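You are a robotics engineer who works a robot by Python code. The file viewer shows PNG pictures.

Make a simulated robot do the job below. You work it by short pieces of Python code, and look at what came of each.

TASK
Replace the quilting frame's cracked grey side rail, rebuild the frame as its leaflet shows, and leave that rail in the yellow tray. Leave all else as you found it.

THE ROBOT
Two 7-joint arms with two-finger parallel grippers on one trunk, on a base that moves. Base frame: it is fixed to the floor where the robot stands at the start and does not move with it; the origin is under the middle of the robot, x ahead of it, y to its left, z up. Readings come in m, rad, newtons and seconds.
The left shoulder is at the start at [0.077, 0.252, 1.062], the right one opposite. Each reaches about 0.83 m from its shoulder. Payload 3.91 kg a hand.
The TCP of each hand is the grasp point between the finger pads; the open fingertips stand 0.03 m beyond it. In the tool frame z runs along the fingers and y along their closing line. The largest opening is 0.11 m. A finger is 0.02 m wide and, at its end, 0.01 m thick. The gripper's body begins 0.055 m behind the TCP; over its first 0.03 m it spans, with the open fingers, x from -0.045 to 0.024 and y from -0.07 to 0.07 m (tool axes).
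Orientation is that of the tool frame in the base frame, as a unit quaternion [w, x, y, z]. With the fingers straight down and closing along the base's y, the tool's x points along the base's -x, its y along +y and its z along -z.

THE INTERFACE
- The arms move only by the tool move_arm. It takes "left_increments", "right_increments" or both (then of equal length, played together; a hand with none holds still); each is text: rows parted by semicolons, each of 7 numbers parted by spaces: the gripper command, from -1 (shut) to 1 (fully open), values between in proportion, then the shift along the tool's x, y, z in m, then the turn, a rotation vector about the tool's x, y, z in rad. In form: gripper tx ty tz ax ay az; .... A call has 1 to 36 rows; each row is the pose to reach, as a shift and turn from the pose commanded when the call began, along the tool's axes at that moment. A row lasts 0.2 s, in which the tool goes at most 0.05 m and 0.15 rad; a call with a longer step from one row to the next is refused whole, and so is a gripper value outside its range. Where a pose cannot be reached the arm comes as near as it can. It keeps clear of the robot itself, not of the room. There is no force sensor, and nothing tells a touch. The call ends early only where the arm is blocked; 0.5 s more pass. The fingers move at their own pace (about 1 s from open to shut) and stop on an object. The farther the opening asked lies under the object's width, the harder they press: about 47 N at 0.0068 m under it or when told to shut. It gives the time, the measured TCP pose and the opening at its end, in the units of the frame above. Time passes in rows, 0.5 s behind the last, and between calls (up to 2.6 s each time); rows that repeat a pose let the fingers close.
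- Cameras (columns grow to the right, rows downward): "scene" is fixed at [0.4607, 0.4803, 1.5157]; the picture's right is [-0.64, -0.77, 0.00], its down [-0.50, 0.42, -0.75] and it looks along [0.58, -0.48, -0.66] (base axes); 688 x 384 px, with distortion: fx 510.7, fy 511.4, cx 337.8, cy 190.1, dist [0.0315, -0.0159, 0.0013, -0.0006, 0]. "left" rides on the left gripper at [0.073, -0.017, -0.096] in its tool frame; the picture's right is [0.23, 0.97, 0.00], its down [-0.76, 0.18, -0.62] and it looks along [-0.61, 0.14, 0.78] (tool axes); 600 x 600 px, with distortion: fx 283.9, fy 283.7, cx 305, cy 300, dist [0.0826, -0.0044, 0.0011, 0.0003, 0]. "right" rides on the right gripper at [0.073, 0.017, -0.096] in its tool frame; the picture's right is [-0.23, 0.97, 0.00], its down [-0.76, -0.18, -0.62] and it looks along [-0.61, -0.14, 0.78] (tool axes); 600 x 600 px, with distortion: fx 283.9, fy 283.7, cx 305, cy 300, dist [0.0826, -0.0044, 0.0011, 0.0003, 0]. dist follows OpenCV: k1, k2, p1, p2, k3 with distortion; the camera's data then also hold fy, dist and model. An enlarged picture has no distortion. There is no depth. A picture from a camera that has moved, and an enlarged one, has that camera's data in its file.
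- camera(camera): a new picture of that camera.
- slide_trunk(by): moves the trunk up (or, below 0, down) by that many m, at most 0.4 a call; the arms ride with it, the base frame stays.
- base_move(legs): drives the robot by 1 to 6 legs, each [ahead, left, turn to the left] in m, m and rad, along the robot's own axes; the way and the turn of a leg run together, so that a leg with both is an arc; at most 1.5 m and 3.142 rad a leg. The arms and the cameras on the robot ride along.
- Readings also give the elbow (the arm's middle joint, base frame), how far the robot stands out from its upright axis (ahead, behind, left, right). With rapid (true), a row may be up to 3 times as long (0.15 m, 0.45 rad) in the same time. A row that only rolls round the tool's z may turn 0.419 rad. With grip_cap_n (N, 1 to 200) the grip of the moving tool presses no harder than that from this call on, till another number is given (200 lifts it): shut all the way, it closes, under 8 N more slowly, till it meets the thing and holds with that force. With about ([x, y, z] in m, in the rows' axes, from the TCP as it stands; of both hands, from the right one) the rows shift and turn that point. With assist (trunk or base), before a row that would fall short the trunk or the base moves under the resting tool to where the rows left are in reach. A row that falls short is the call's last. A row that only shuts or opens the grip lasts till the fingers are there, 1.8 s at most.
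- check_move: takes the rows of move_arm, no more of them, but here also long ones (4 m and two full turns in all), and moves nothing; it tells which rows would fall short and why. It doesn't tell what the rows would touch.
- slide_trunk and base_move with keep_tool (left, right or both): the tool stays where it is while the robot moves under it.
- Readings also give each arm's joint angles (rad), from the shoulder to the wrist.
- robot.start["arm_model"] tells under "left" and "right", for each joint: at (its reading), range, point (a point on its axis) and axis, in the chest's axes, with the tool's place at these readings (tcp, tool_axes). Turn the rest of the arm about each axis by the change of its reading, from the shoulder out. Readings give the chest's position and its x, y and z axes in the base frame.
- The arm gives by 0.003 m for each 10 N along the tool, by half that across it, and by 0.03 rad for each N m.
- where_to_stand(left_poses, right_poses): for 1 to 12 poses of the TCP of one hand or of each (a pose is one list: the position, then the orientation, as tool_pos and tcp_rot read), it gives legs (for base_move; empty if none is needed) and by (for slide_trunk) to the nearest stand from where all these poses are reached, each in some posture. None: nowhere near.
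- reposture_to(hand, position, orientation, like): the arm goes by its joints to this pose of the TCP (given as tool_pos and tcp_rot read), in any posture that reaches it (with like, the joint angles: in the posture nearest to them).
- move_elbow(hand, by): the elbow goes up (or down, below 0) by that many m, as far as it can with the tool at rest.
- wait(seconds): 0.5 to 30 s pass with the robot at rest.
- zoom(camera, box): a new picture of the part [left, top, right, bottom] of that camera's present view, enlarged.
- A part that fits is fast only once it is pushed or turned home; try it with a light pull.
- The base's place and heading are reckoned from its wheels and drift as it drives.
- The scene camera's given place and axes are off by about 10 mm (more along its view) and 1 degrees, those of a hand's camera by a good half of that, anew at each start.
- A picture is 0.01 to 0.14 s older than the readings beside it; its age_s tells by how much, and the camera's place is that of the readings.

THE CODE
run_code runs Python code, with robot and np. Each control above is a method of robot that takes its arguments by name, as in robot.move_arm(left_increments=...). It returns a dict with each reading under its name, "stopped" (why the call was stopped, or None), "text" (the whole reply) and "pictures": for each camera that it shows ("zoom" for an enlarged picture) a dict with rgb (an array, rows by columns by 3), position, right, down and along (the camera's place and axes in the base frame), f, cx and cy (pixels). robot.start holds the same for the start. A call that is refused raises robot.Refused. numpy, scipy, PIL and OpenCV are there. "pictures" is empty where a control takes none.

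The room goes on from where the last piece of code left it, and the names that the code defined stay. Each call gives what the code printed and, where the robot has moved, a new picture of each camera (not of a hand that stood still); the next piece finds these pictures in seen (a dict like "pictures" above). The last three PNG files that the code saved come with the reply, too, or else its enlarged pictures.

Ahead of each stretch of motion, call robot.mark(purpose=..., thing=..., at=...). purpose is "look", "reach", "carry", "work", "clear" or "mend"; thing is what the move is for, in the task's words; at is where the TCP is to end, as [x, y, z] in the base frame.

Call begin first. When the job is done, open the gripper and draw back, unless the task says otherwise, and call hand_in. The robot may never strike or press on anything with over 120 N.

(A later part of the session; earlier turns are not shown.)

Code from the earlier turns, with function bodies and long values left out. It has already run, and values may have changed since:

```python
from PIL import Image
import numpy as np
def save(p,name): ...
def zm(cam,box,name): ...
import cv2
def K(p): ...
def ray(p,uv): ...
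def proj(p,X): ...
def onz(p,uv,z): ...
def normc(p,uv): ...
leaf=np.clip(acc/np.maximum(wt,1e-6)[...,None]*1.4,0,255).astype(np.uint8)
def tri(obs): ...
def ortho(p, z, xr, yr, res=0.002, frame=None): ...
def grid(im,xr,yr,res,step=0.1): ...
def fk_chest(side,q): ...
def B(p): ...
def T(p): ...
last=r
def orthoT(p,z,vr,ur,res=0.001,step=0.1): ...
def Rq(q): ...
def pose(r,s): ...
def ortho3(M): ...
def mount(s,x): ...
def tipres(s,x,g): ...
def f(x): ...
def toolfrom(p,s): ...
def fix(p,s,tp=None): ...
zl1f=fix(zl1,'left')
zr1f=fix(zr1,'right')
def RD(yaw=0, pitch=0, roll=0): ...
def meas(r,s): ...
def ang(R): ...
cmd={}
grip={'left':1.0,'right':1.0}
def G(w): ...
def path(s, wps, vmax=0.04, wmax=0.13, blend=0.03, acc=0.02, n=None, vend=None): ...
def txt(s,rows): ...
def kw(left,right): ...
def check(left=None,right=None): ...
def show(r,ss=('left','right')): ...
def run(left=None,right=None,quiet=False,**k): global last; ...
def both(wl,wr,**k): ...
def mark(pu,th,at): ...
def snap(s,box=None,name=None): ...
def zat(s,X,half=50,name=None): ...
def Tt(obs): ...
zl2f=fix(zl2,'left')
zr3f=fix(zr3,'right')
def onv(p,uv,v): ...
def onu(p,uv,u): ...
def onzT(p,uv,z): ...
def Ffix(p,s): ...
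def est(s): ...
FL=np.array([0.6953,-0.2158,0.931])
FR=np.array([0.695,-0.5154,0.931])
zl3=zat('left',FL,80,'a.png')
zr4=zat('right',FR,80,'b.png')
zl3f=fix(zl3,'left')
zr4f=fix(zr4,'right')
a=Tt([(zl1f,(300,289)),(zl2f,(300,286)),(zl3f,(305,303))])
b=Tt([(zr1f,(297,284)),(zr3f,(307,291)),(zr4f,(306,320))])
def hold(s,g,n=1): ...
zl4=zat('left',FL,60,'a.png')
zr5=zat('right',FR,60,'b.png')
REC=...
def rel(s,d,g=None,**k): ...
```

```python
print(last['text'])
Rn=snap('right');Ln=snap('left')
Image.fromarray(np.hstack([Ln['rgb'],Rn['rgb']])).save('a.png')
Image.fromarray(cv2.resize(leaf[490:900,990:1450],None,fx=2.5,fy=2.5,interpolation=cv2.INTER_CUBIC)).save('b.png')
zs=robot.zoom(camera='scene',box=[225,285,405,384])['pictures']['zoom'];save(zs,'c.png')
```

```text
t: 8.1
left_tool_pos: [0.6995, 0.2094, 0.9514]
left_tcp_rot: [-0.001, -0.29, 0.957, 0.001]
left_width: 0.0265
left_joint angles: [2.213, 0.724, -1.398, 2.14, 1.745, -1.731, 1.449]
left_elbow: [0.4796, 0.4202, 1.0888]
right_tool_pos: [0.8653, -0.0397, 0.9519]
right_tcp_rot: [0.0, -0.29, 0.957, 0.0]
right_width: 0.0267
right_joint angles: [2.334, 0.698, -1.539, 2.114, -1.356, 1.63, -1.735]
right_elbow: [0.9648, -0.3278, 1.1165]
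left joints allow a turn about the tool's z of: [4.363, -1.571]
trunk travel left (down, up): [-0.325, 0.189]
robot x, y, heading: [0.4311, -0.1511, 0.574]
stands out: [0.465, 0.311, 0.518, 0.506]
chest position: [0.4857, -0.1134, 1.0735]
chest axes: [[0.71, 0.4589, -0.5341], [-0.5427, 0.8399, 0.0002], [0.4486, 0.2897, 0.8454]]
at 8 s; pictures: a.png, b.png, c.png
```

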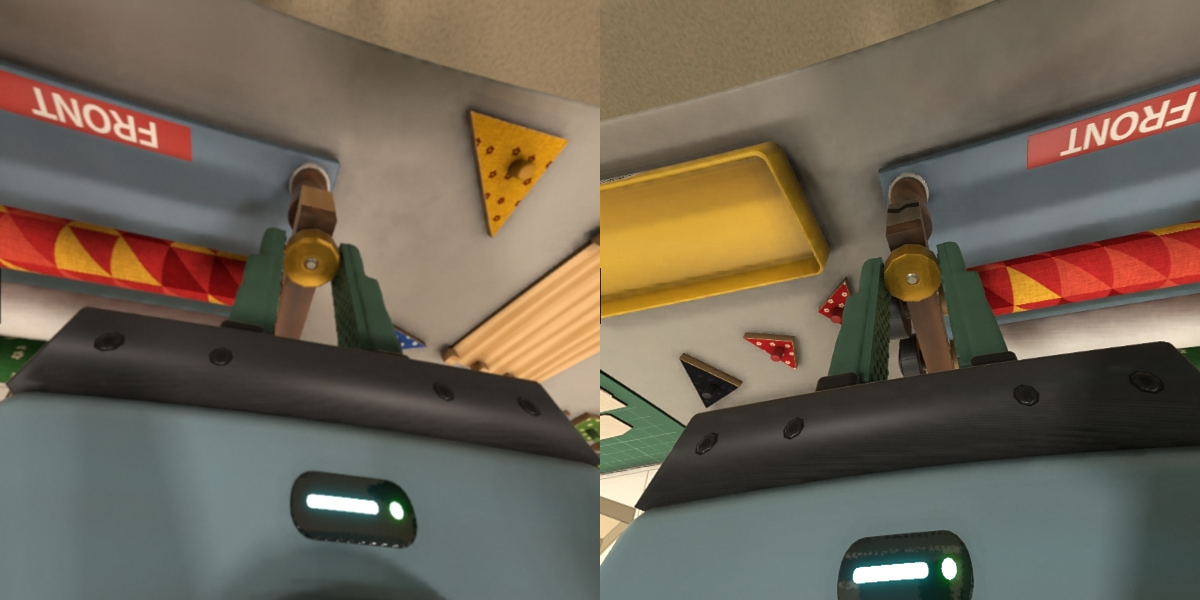

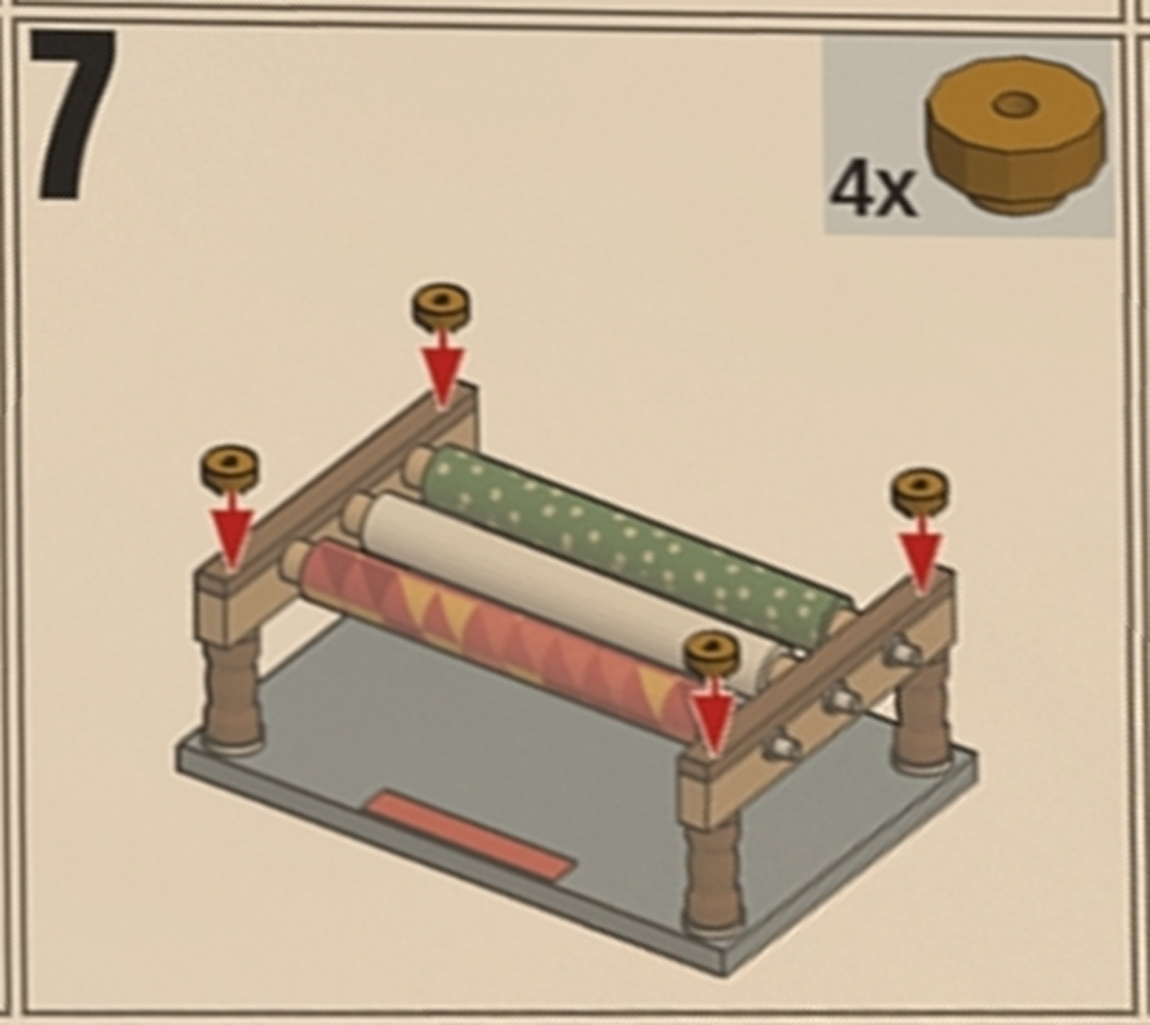

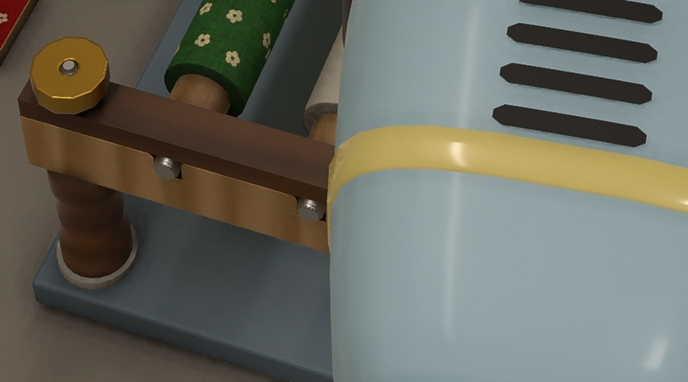

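```python
p=REC['nutFL']['cmd']+[0,0,0.002]
mark('work','front left brass nut',p)
run(path('left',[(p,RD(20))],n=4))
z=zat('left',FL,70,'a.png');print(est('left')[0],est('right')[0]);show(last,['right'])
zs=robot.zoom(camera='scene',box=[225,285,405,384])['pictures']['zoom'];save(zs,'c.png')
```

```text
left t=9.2 pos [ 0.6963 -0.2153  0.9507] err mm [ 1.   0.5 -1.8] ang [ 0.    0.   19.44] w 0.0269 q [2.217, 0.731, -1.407, 2.145, 1.744, -1.721, 1.787]
[ 0.6962 -0.2153  0.9504] [ 0.6959 -0.5152  0.9521]
 right t=9.2 pos [ 0.6958 -0.5152  0.9516] err mm [0.8 0.2 1.1] ang [-0.47  0.02  0.04] w 0.0267 q [2.334, 0.696, -1.541, 2.114, -1.36, 1.632, -1.735]
at 9 s; pictures: scene, left, a.png, c.png
```

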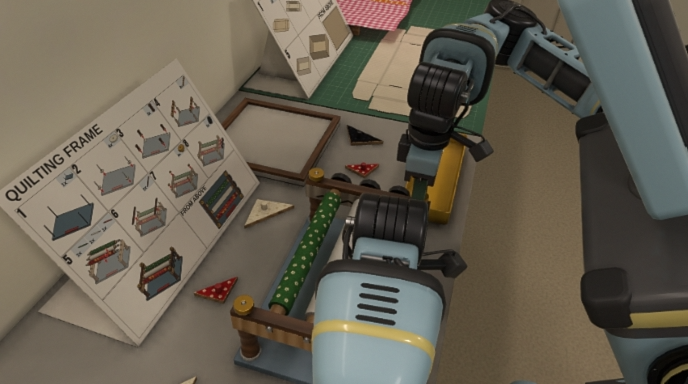

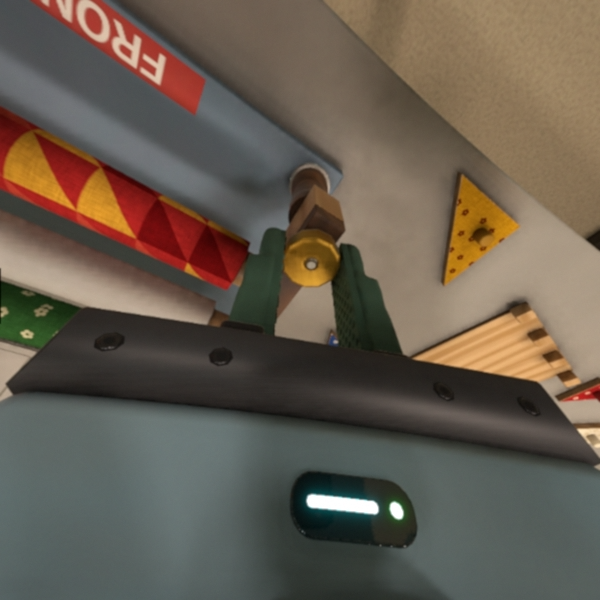

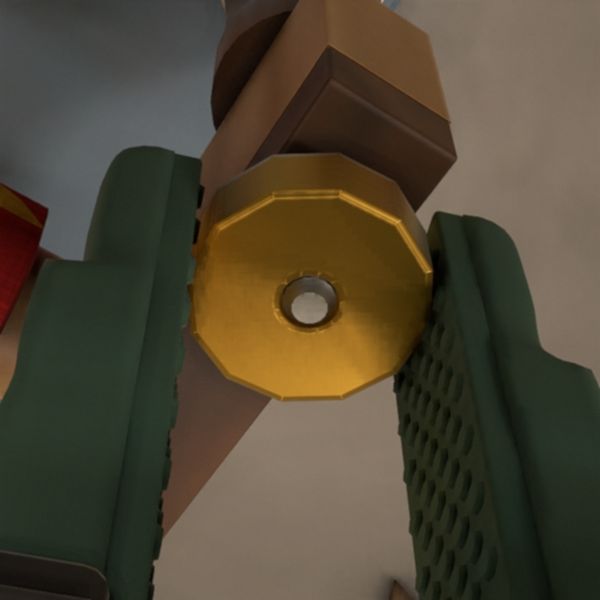

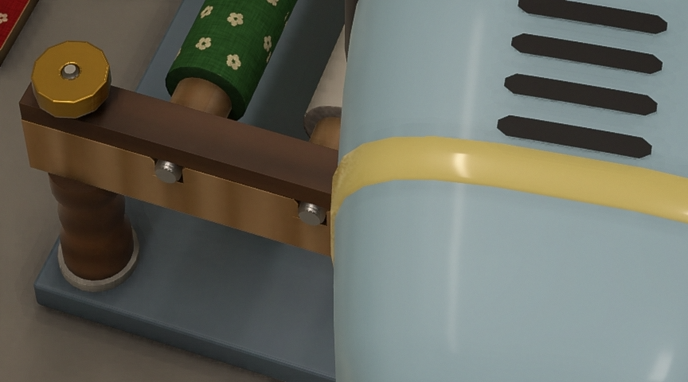

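```python
rows=path('left',[(p,RD(85))],wmax=0.14,acc=0.04)
check(left=rows)
run(rows)
z=zat('left',FL,70,'a.png');print(est('left')[0],est('right')[0]);show(last,['right'])
```

```text
every row is in reach
 left t=11.3 pos [ 0.6944 -0.2114  0.9518] err mm [-0.9  4.4 -0.7] ang [ 0.17 -0.3  85.33] w 0.0248 q [2.271, 0.744, -1.473, 2.149, 1.763, -1.681, 2.927]
[ 0.6945 -0.2115  0.952 ] [ 0.6968 -0.516   0.9516]
 right t=11.3 pos [ 0.6961 -0.516   0.9515] err mm [ 1.1 -0.6  1. ] ang [-0.29 -0.15 -0.18] w 0.0267 q [2.327, 0.698, -1.546, 2.112, -1.37, 1.627, -1.735]
at 11 s; pictures: scene, left, a.png
```

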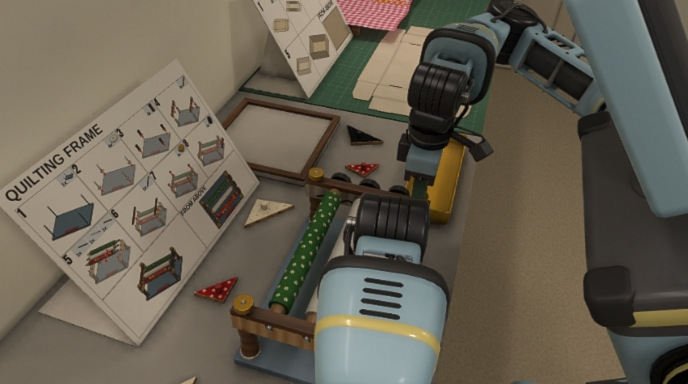

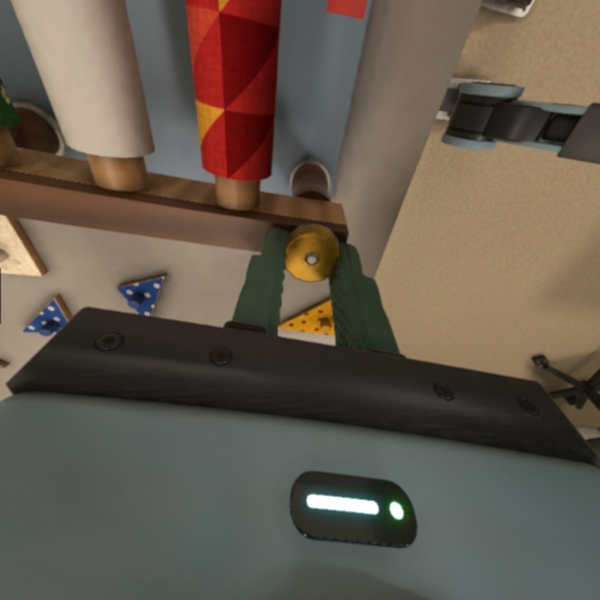

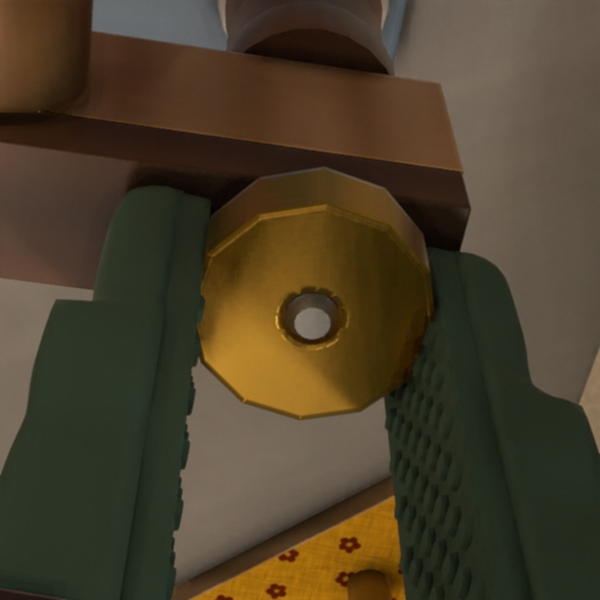

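```python
zl5=z;zl5f=fix(z,'left')
print('rod',onzT(zl5f,(312,323),0.9314),'nut',onzT(zl5f,(313,314),0.931))
print('ref rod',onzT(fix(zl4,'left'),(305,305),0.9314))
print('cap corner',onzT(zl5f,(470,205),0.9145),'rail corner',onzT(zl5f,(463,172),0.906))
zb_=snap('left',[282,228,342,288],'a.png');print(zb_['f'])
zr_=snap('right',[252,215,372,335],'b.png')
zs=robot.zoom(camera='scene',box=[225,285,405,384])['pictures']['zoom'];save(zs,'c.png')
print(last['text'])
```

```text
rod [[ 0.6937 -0.2131  0.9314]] nut [[ 0.6938 -0.2141  0.931 ]]
ref rod [[ 0.6956 -0.2153  0.9314]]
cap corner [[ 0.6757 -0.2222  0.9145]] rail corner [[ 0.6757 -0.2226  0.906 ]]
2842.6
t: 11.3
left_tool_pos: [0.6943, 0.2118, 0.9518]
left_tcp_rot: [0.0, 0.863, -0.506, -0.003]
left_width: 0.0248
left_joint angles: [2.271, 0.744, -1.473, 2.149, 1.763, -1.681, 2.927]
left_elbow: [0.4748, 0.4216, 1.1057]
right_tool_pos: [0.8656, -0.04, 0.9515]
right_tcp_rot: [0.002, -0.29, 0.957, -0.002]
right_width: 0.0267
right_joint angles: [2.327, 0.698, -1.546, 2.112, -1.37, 1.627, -1.735]
right_elbow: [0.9639, -0.3303, 1.1169]
left joints allow a turn about the tool's z of: [5.934, 0.0]
trunk travel left (down, up): [-0.325, 0.189]
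robot x, y, heading: [0.4311, -0.1511, 0.574]
stands out: [0.47, 0.311, 0.521, 0.505]
chest position: [0.4845, -0.114, 1.0762]
chest axes: [[0.7121, 0.46, -0.5304], [-0.5429, 0.8398, -0.0005], [0.4452, 0.2883, 0.8477]]
at 11 s; pictures: a.png, b.png, c.png
```

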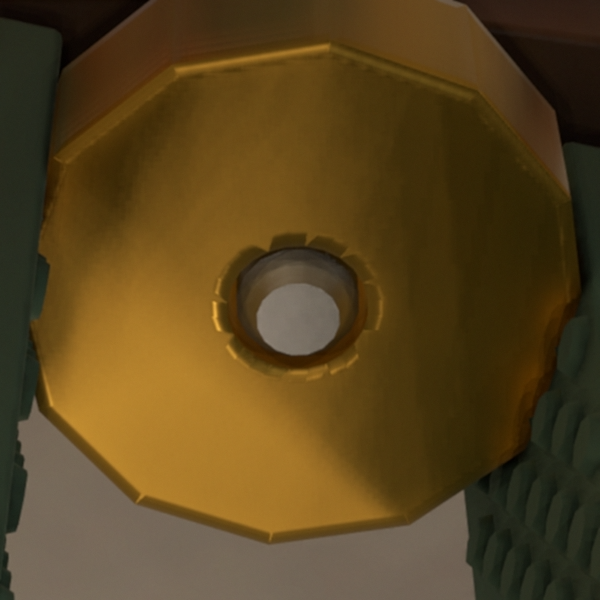

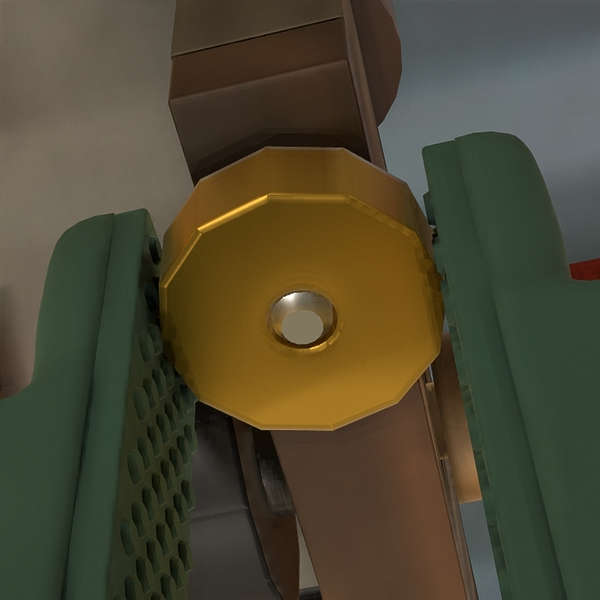

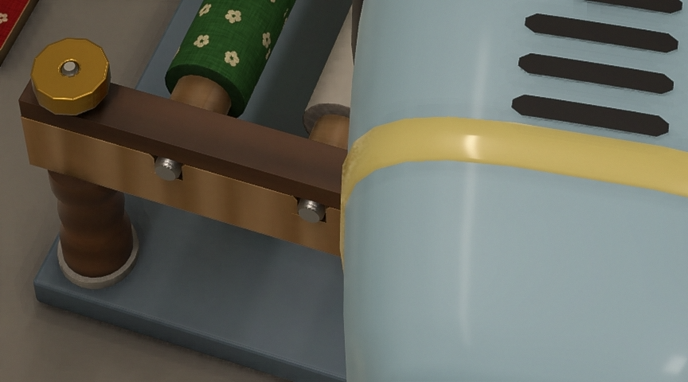

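```python
p1=np.array([0.6942,-0.2112,0.9525])
rows=path('left',[(p1,None)],n=2)
rows+= [(p1+[0,0,dz],rows[-1][1],-1) for dz in (0.002,0.004,0.005)]
run(rows)
z=snap('left',[282,228,342,288],'a.png');print(est('left')[0],est('right')[0]);show(last,['right'])
zs=robot.zoom(camera='scene',box=[225,285,405,384])['pictures']['zoom'];save(zs,'c.png')
```

```text
left t=12.7 pos [ 0.6959 -0.2104  0.9537] err mm [ 1.7  0.8 -3.8] ang [ 0.    0.   85.17] w 0.0248 q [2.271, 0.75, -1.47, 2.149, 1.766, -1.679, 2.92]
[ 0.6962 -0.2102  0.9538] [ 0.6966 -0.5156  0.9514]
 right t=12.7 pos [ 0.6963 -0.5155  0.9516] err mm [ 1.3 -0.1  1.1] ang [-0.03 -0.11 -0.18] w 0.0267 q [2.327, 0.698, -1.545, 2.115, -1.365, 1.625, -1.733]
at 13 s; pictures: scene, a.png, c.png
```

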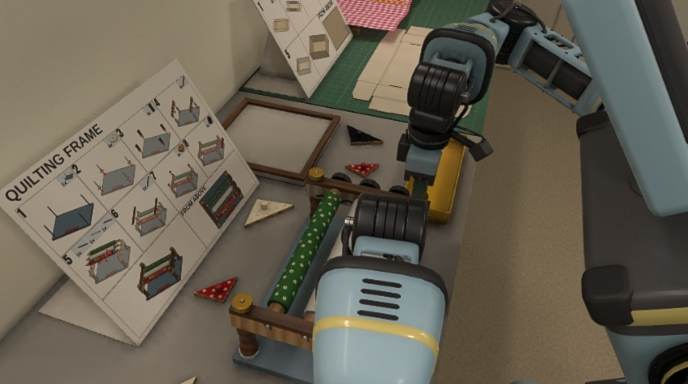

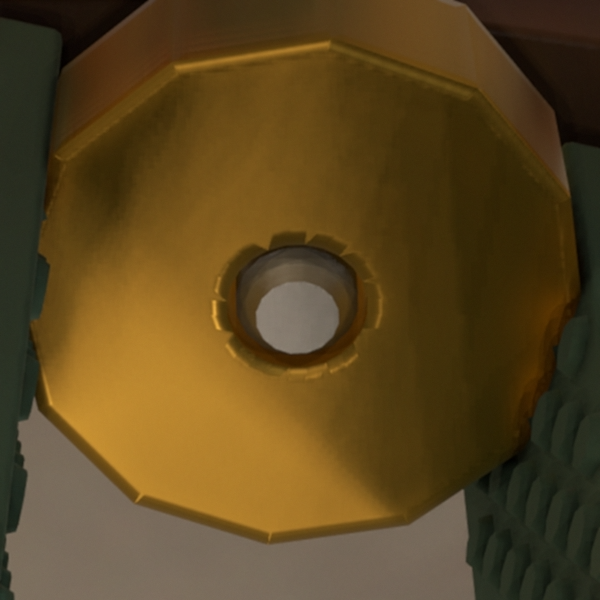

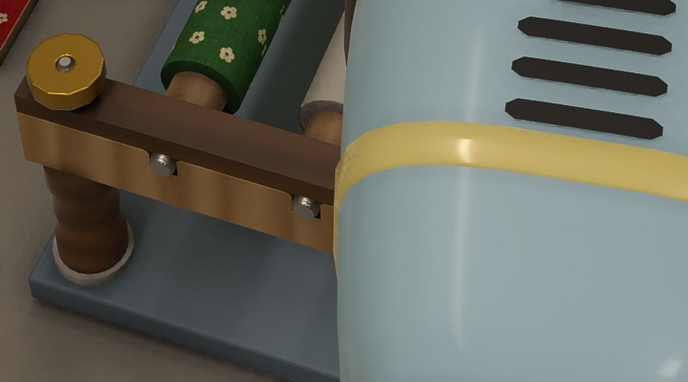

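```python
zl6=z
run(path('left',[([0.6948,-0.2112,0.9515],None)],n=2))
def circ(P):
    A=np.c_[2*P[:,:2],np.ones(len(P))];s=np.linalg.lstsq(A,(P[:,:2]**2).sum(1),rcond=None)[0];return s[:2],np.sqrt(s[2]+s[0]**2+s[1]**2)
def nutfit(p,vs,tip,z0=0.931):
    p=fix(p,p['side']);P=onzT(p,vs,z0);c,r=circ(P)
    d=T(ray(p,tip))[0];o=T(p['position']);t=((c-o[:2])@d[:2])/(d[:2]@d[:2]);X=o+d*t
    a=np.degrees(np.arctan2(P[:,1]-c[1],P[:,0]-c[0]))%30
    print('centre',c,'r',round(r,5),'tip above top mm',round((X[2]-z0)*1000,2),'side',((X[:2]-c)*1000).round(2),'vertex ang',a.round(1))
nutfit(zl4,[(263,173),(341,173),(410,206),(447,266),(343,411),(274,412),(210,383)],(305,305))
nutfit(zl6,[(176,68),(329,46),(476,92),(410,523),(272,541),(139,501),(42,400),(57,162)],(297,317))
z=snap('left',[282,228,342,288],'a.png');z2_=snap('right',[282,242,342,302],'b.png')
Image.fromarray(cv2.resize(zl4['rgb'][150:450,150:450],None,fx=2,fy=2,interpolation=cv2.INTER_CUBIC)).save('c.png')
```

```text
left t=13.3 pos [ 0.6961 -0.2096  0.9528] err mm [1.3 1.6 1.3] ang [-0.02  0.26 85.02] w 0.0248 q [2.265, 0.752, -1.468, 2.149, 1.761, -1.676, 2.913]
centre [ 0.6952 -0.2153] r 0.01374 tip above top mm 1.03 side [ 0.03 -0.12] vertex ang [ 0.4  0.7  0.  28.9 29.8  0.2 29.1]
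centre [ 0.6954 -0.2113] r 0.0141 tip above top mm 0.82 side [0.18 0.04] vertex ang [3.4 3.9 3.8 3.1 3.2 2.9 0.7 4.1]
at 13 s; pictures: scene, a.png, b.png, c.png
```

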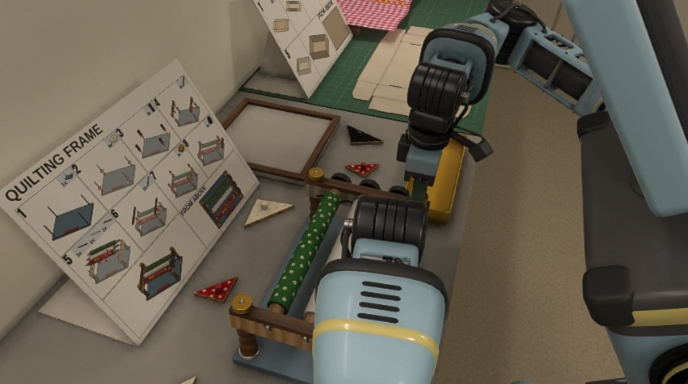

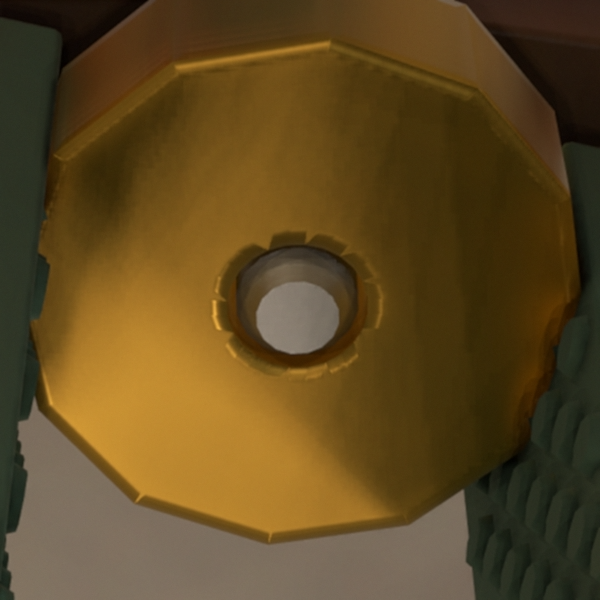

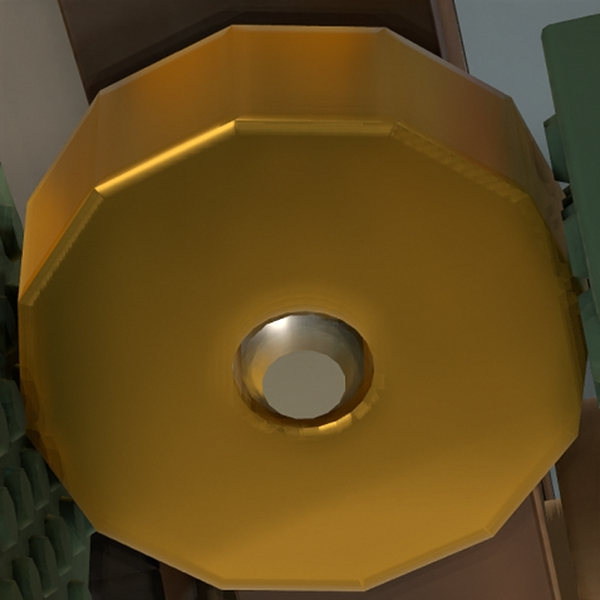

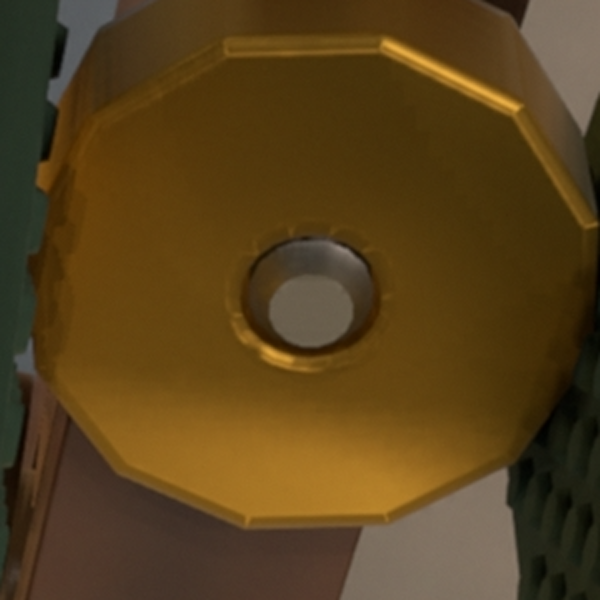

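```python
def roll(s,yaw0,yaw1,g=None,p1=None,step=21.,dz=0):
    n=int(np.ceil(abs(yaw1-yaw0)/step))+1
    w=np.ones(n);w[0]=w[-1]=0.5;f_=np.cumsum(w)/w.sum();p0=cmd[s][0]
    g=grip[s] if g is None else g
    return [(p0+np.array([0,0,dz])*t,RD(yaw0+(yaw1-yaw0)*t),g) for t in f_]
CV=[]
def nutshot(s,name=None):
    b={'left':[272,222,352,302],'right':[272,236,352,316]}[s]
    p=snap(s,b,name);return p
mark('work','front left brass nut',cmd['left'][0])
run(hold('left',G(0.038)));A1=nutshot('left','a.png');F1=snap('left')
run(roll('left',85,-68));A2=nutshot('left','b.png');F2=snap('left')
run(roll('left',-68,-221.6));A3=nutshot('left','c.png');F3=snap('left')
```

```text
left t=14.1 pos [ 0.696  -0.2109  0.9503] err mm [ 1.2  0.3 -1.2] ang [-0.02  0.26 85.02] w 0.0377 q [2.264, 0.75, -1.468, 2.149, 1.759, -1.674, 2.915]
 left t=16.4 pos [ 0.696  -0.2103  0.9503] err mm [ 1.2  0.9 -1.2] ang [ -0.19  -0.18 -68.09] w 0.0377 q [2.162, 0.738, -1.344, 2.149, 1.728, -1.759, 0.255]
 left t=18.6 pos [ 0.6958 -0.2105  0.9504] err mm [ 1.   0.7 -1.1] ang [ -0.15   0.45 138.19] w 0.0378 q [2.173, 0.737, -1.339, 2.152, 1.731, -1.766, -2.421]
at 19 s; pictures: scene, left, a.png, b.png, c.png
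```

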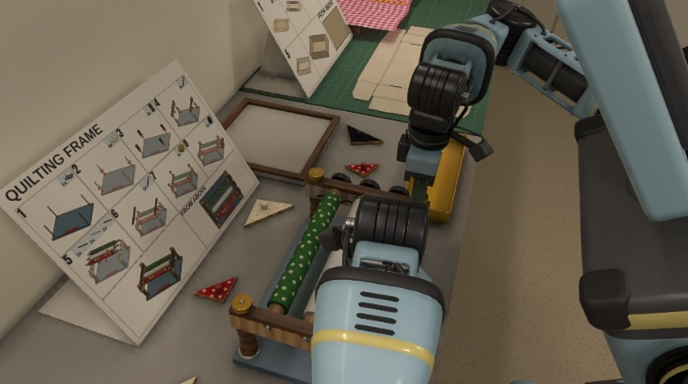

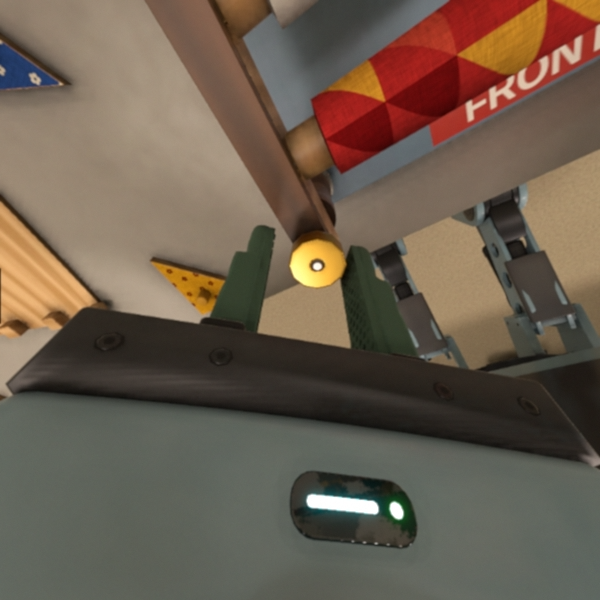

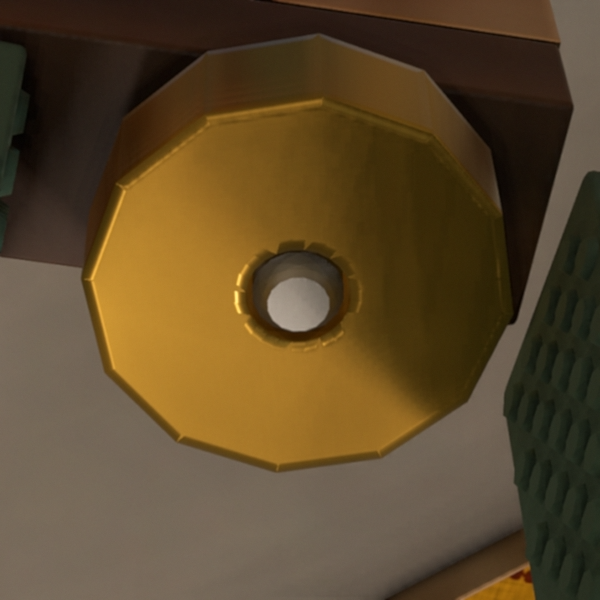

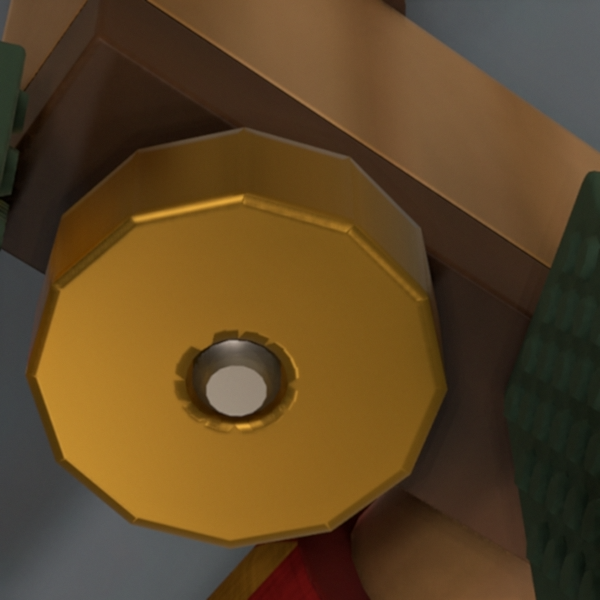

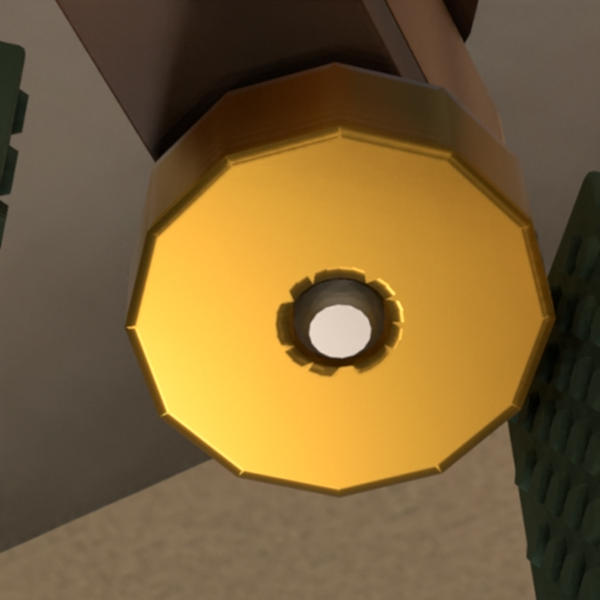

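```python
def tp_avg(p):
    t,R=toolfrom(p,p['side'])
    if 'tool' in p:
        t=(t+p['tool'][0])/2;R=ortho3(2*R+p['tool'][1])
    return t,R
def fix2(p): return fix(p,p['side'],tp_avg(p))
obs=[(A1,(298,304)),(A2,(236,390)),(A3,(340,331))]
print(Tt([(fix2(p),uv) for p,uv in obs]))
for p,uv in obs: print(T(tp_avg(p)[0]),onzT(fix2(p),uv,0.932))
nutfit(A1,[(208,118),(323,102),(431,137),(500,217),(509,314),(468,399),(381,454),(278,468),(180,439),(108,372),(86,280),(120,186)],(298,304))
nutfit(A2,[(134,219),(244,199),(350,228),(424,296),(444,389),(408,471),(329,529),(230,546),(134,521),(62,461),(30,375),(56,287)],(236,390))
nutfit(A3,[(228,163),(340,131),(452,156),(528,226),(551,320),(517,407),(440,470),(340,493),(241,473),(165,414),(129,328),(152,234)],(340,331))
```

```text
(array([ 0.6956, -0.2142,  0.9358]), [0.0003, 0.0003, 0.0001])
[ 0.6964 -0.2109  0.9515] [[ 0.6955 -0.2119  0.932 ]]
[ 0.6961 -0.2102  0.951 ] [[ 0.6967 -0.2165  0.932 ]]
[ 0.696  -0.2103  0.9512] [[ 0.6934 -0.2132  0.932 ]]
centre [ 0.6957 -0.2112] r 0.01397 tip above top mm 0.99 side [0.09 0.02] vertex ang [3.  3.1 3.2 2.9 2.8 3.5 3.2 3.1 3.  3.1 3.4 3.3]
centre [ 0.6972 -0.2167] r 0.01385 tip above top mm 0.92 side [-0.08 -0.05] vertex ang [2.9 3.1 3.5 4.1 3.  3.3 2.5 2.6 2.9 3.2 2.8 3.1]
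centre [ 0.6931 -0.2129] r 0.01381 tip above top mm 0.99 side [0.02 0.04] vertex ang [3.7 3.  2.7 2.9 2.5 3.  2.9 2.9 3.  3.  3.1 3.1]
at 19 s; pictures: none, as the robot has not moved
```

```python
nutfit(z2_,[(236,120),(391,123),(578,437),(490,538),(362,590),(221,586),(93,530),(30,305),(98,192)],(304,383),0.9345)
pc=np.array([0.6946,-0.2148,0.953])
rows=path('left',[(pc,RD(-221.9))],n=2);rows+=[(pc,RD(-221.9),-1)]
run(rows);run(hold('left',-1)) if last['left_width']>0.028 else None
B1=nutshot('left','a.png')
run(roll('left',-221.9,-72,dz=0.0005));B2=nutshot('left','b.png')
```

```text
centre [ 0.6949 -0.5137] r 0.01365 tip above top mm 1.0 side [-0.02 -0.09] vertex ang [ 0.2  1.3  0.2 29.4 29.3 29.2 29.   0.5  0.8]
 left t=19.8 pos [ 0.6951 -0.2154  0.9539] err mm [ 0.5 -0.6  0.9] ang [ -0.02   0.34 137.95] w 0.0251 q [2.175, 0.724, -1.337, 2.147, 1.733, -1.768, -2.416]
 left t=22.0 pos [ 0.6963 -0.2132  0.9538] err mm [1.7 1.6 0.3] ang [  0.11   0.04 -71.71] w 0.0249 q [2.279, 0.737, -1.473, 2.145, 1.768, -1.677, 0.19]
at 22 s; pictures: scene, left, a.png, b.png
```

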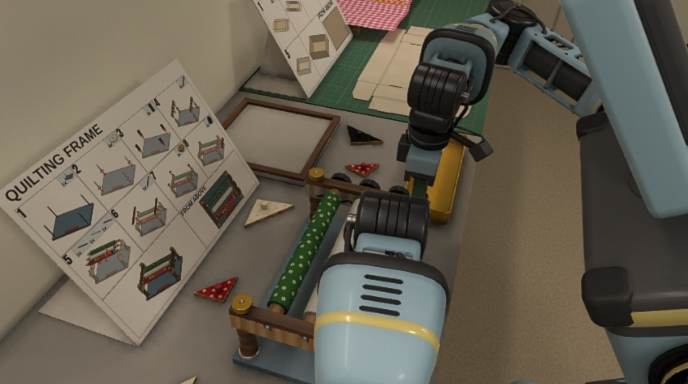

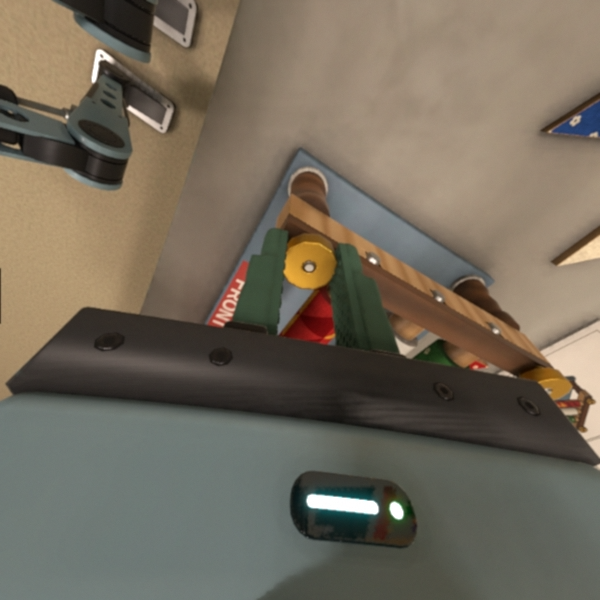

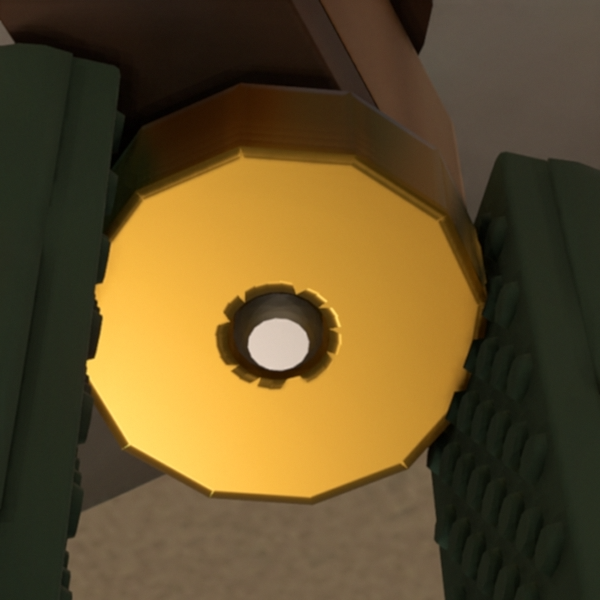

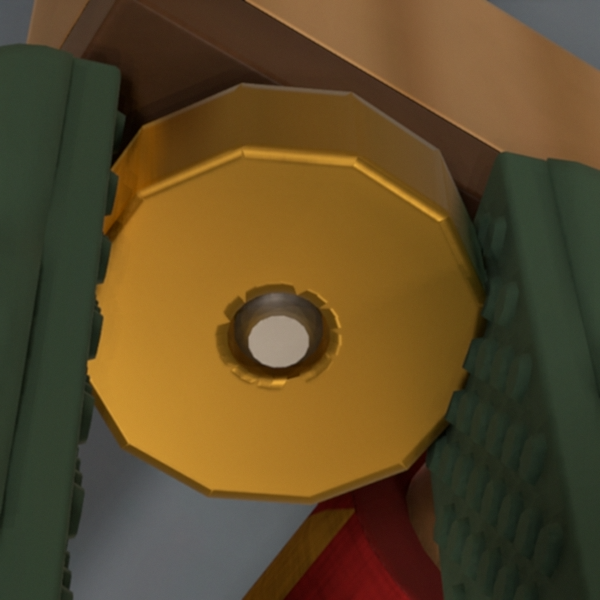

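```python
def tipc(p,guess,rad=22):
    g=np.asarray(p['rgb']).astype(float).mean(2);x,y=int(guess[0]),int(guess[1])
    g=cv2.GaussianBlur(g,(0,0),1.2)
    c=np.array(guess,float)
    for it in range(3):
        pts=[]
        for a in np.linspace(0,2*np.pi,48,endpoint=False):
            rr=np.arange(rad*0.8,rad*1.6,0.25);xs=(c[0]+rr*np.cos(a)).astype(np.float32);ys=(c[1]+rr*np.sin(a)*0.86).astype(np.float32)
            v=cv2.remap(g.astype(np.float32),xs[None],ys[None],cv2.INTER_LINEAR)[0];k=np.argmin(np.diff(v));pts.append((xs[k],ys[k]))
        e=cv2.fitEllipse(np.array(pts,np.float32));c=np.array(e[0])
    return c.round(2),np.round(e[1],1)
print(tipc(B1,(278,344),26),tipc(B2,(278,341),26))
run(roll('left',-72,78,dz=0.001));B3=nutshot('left','b.png');print(tipc(B3,(278,338),26))
```

```text
(array([278.08, 344.09]), array([52. , 60.9])) (array([278.06, 341.23]), array([51.2, 60.4]))
 left t=24.3 pos [ 0.6964 -0.2139  0.9542] err mm [ 1.8  0.9 -0.3] ang [-0.16  0.03 78.53] w 0.0249 q [2.443, 0.738, -1.662, 2.145, 1.827, -1.546, 2.782]
(array([277.68, 337.6 ]), array([51.6, 60.2]))
at 24 s; pictures: scene, left, b.png
```

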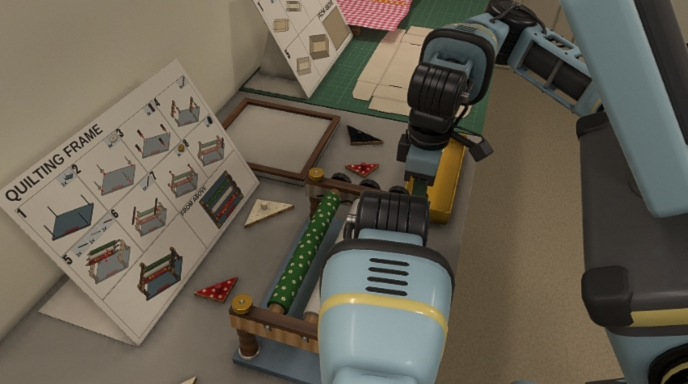

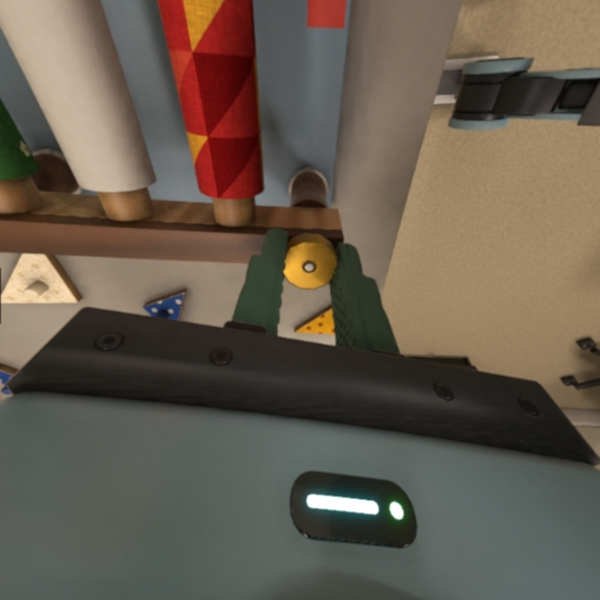

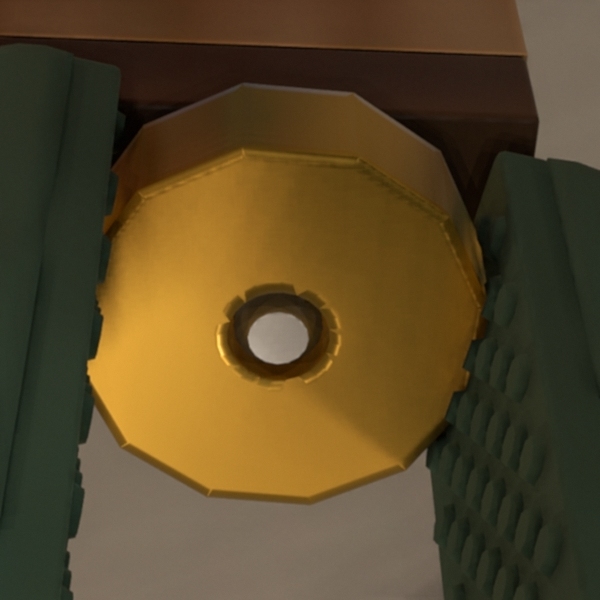

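```python
run(rel('left',[0,0,0.003],n=2));B4=nutshot('left','b.png');print(tipc(B4,(278,338),26))
```

```text
left t=24.8 pos [ 0.6964 -0.2139  0.9542] err mm [ 1.8  0.9 -3.3] ang [-0.16  0.03 78.53] w 0.0249 q [2.443, 0.738, -1.662, 2.145, 1.829, -1.546, 2.782]
(array([277.82, 337.89]), array([51.4, 60.3]))
at 25 s; pictures: scene, b.png
```

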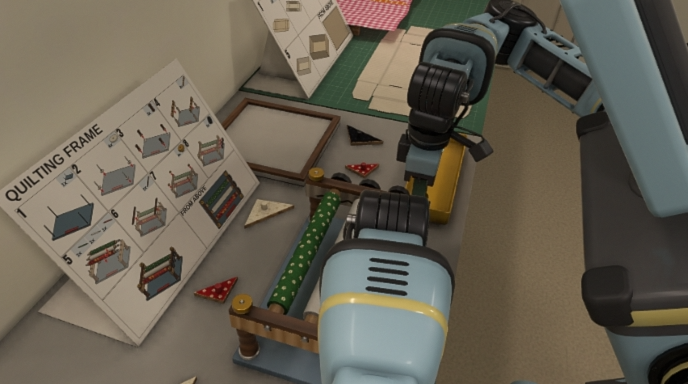

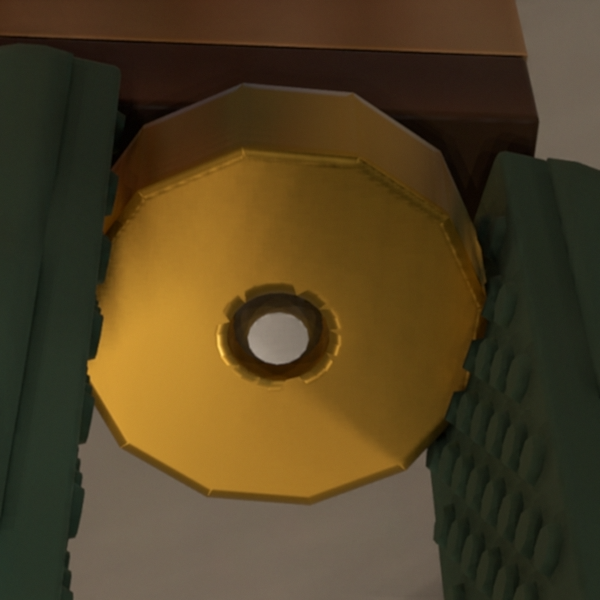

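```python
mark('work','front brass nuts',cmd['left'][0])
pl=np.array([0.6946,-0.2148,0.9545]);pr=cmd['right'][0]+[-0.0008,0,0.0035]
run([(pl,cmd['left'][1],-1),(pl,cmd['left'][1],G(0.036)),(pl,cmd['left'][1],G(0.036))],hold('right',-1)+hold('right',G(0.036))+[(pr,RD(),G(0.036))])
C1=nutshot('right','a.png')
def roll2(l0,l1,r0,r1,dz=0,step=21.):
    n=max(abs(l1-l0),abs(r1-r0))/step
    return roll('left',l0,l1,step=abs(l1-l0)/n+1e-6,dz=dz),roll('right',r0,r1,step=abs(r1-r0)/n+1e-6,dz=dz)
run(*roll2(78,-72,0,-125));C2=nutshot('right','b.png')
run(*roll2(-72,-222,-125,-245));C3=nutshot('right','c.png')
```

```text
left t=25.9 pos [ 0.696  -0.2128  0.9542] err mm [ 1.4  2.  -0.3] ang [ 0.    0.   78.12] w 0.036 q [2.442, 0.74, -1.66, 2.147, 1.827, -1.548, 2.773]
 right t=25.9 pos [ 0.6951 -0.5129  0.9537] err mm [ 0.9  2.5 -0.3] ang [-0.03 -0.11 -0.07] w 0.0357 q [2.332, 0.693, -1.539, 2.114, -1.358, 1.63, -1.73]
 left t=28.2 pos [ 0.6975 -0.2142  0.9546] err mm [2.9 0.6 0.1] ang [ -0.07  -0.15 -71.97] w 0.036 q [2.295, 0.738, -1.477, 2.142, 1.782, -1.672, 0.18]
 right t=28.2 pos [ 0.6951 -0.5152  0.9544] err mm [0.9 0.2 0.4] ang [  -0.      0.16 -125.11] w 0.0357 q [2.478, 0.696, -1.686, 2.114, -1.29, 1.525, 0.421]
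 left t=30.5 pos [ 0.6966 -0.2134  0.9552] err mm [2.  1.4 0.7] ang [  0.11   0.01 138.08] w 0.036 q [2.183, 0.726, -1.342, 2.142, 1.744, -1.768, -2.419]
 right t=30.5 pos [ 0.6949 -0.5151  0.9545] err mm [0.7 0.3 0.5] ang [ -0.17   0.19 114.67] w 0.0357 q [2.642, 0.668, -1.869, 2.117, -1.22, 1.398, 2.48]
at 30 s; pictures: scene, right, left, a.png, b.png, c.png
```

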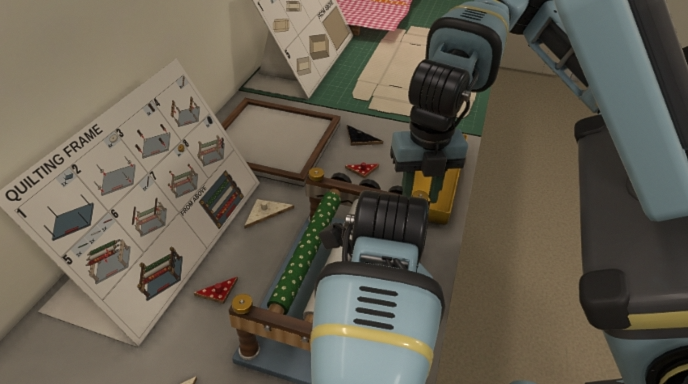

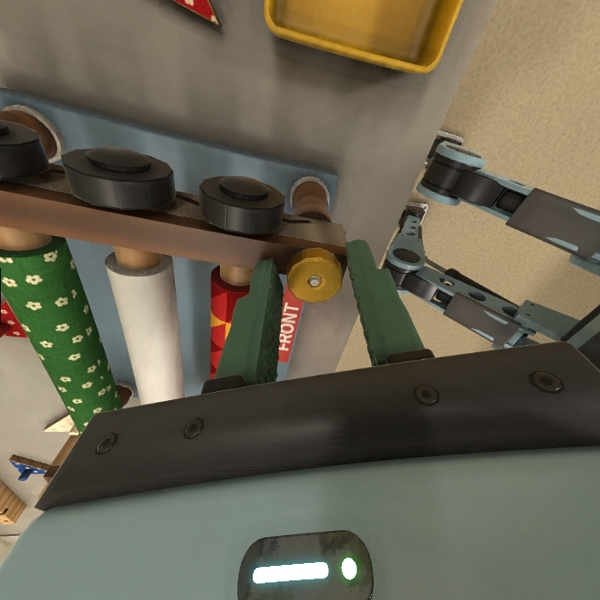

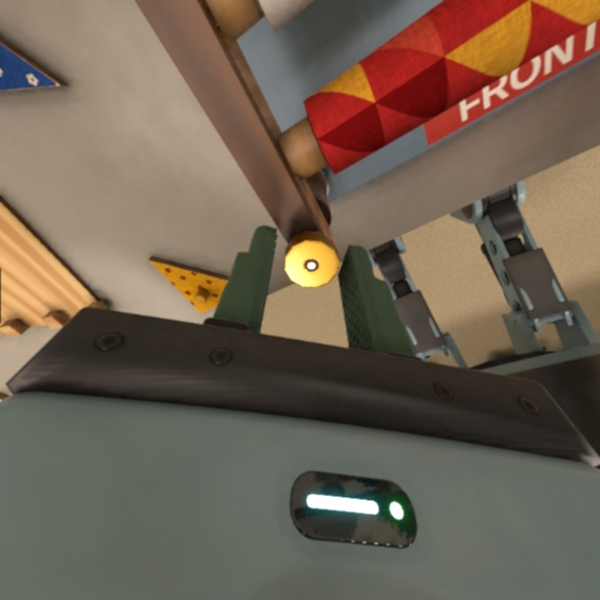

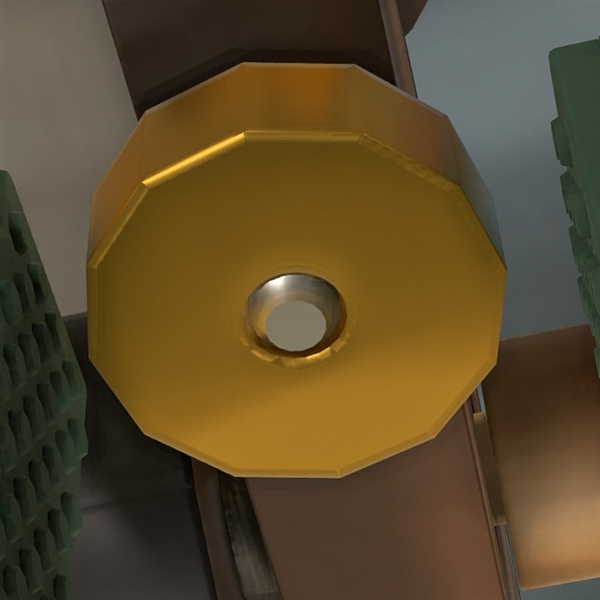

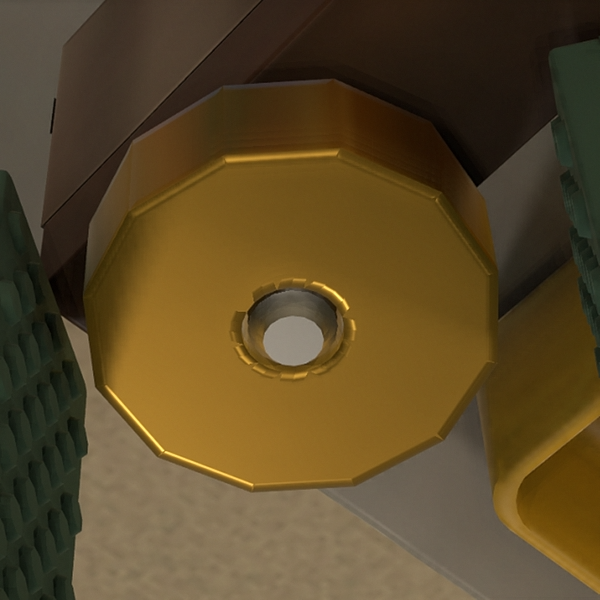

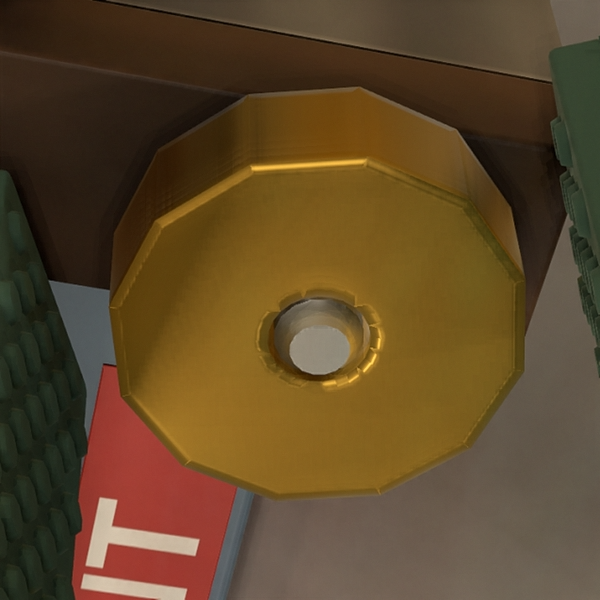

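```python
obs=[(C1,(296,325)),(C2,(293,341)),(C3,(320,350))]
print(Tt([(fix2(p),uv) for p,uv in obs]))
for p,uv in obs: print(T(tp_avg(p)[0]),onzT(fix2(p),uv,0.9355))
D=nutshot('left','b.png');print(tipc(D,(295,330),26)); print(onzT(fix2(D),tipc(D,(295,330),26)[0],0.9358),T(tp_avg(D)[0]))
zq=snap('right',[0,420,110,560],'a.png');print(onzT(fix2(zq),(60,360),0.82))
```

```text
(array([ 0.6939, -0.5145,  0.937 ]), [0.0005, 0.0004, 0.0005])
[ 0.6953 -0.5136  0.9545] [[ 0.6951 -0.5142  0.9355]]
[ 0.6951 -0.5151  0.9551] [[ 0.6935 -0.5155  0.9355]]
[ 0.6945 -0.5153  0.9546] [[ 0.6932 -0.5137  0.9355]]
(array([294.71, 325.02]), array([52.1, 60.6]))
[[ 0.695  -0.2135  0.9358]] [ 0.6961 -0.2132  0.9555]
[[1.149  0.2029 0.82  ]]
at 30 s; pictures: b.png, a.png
```

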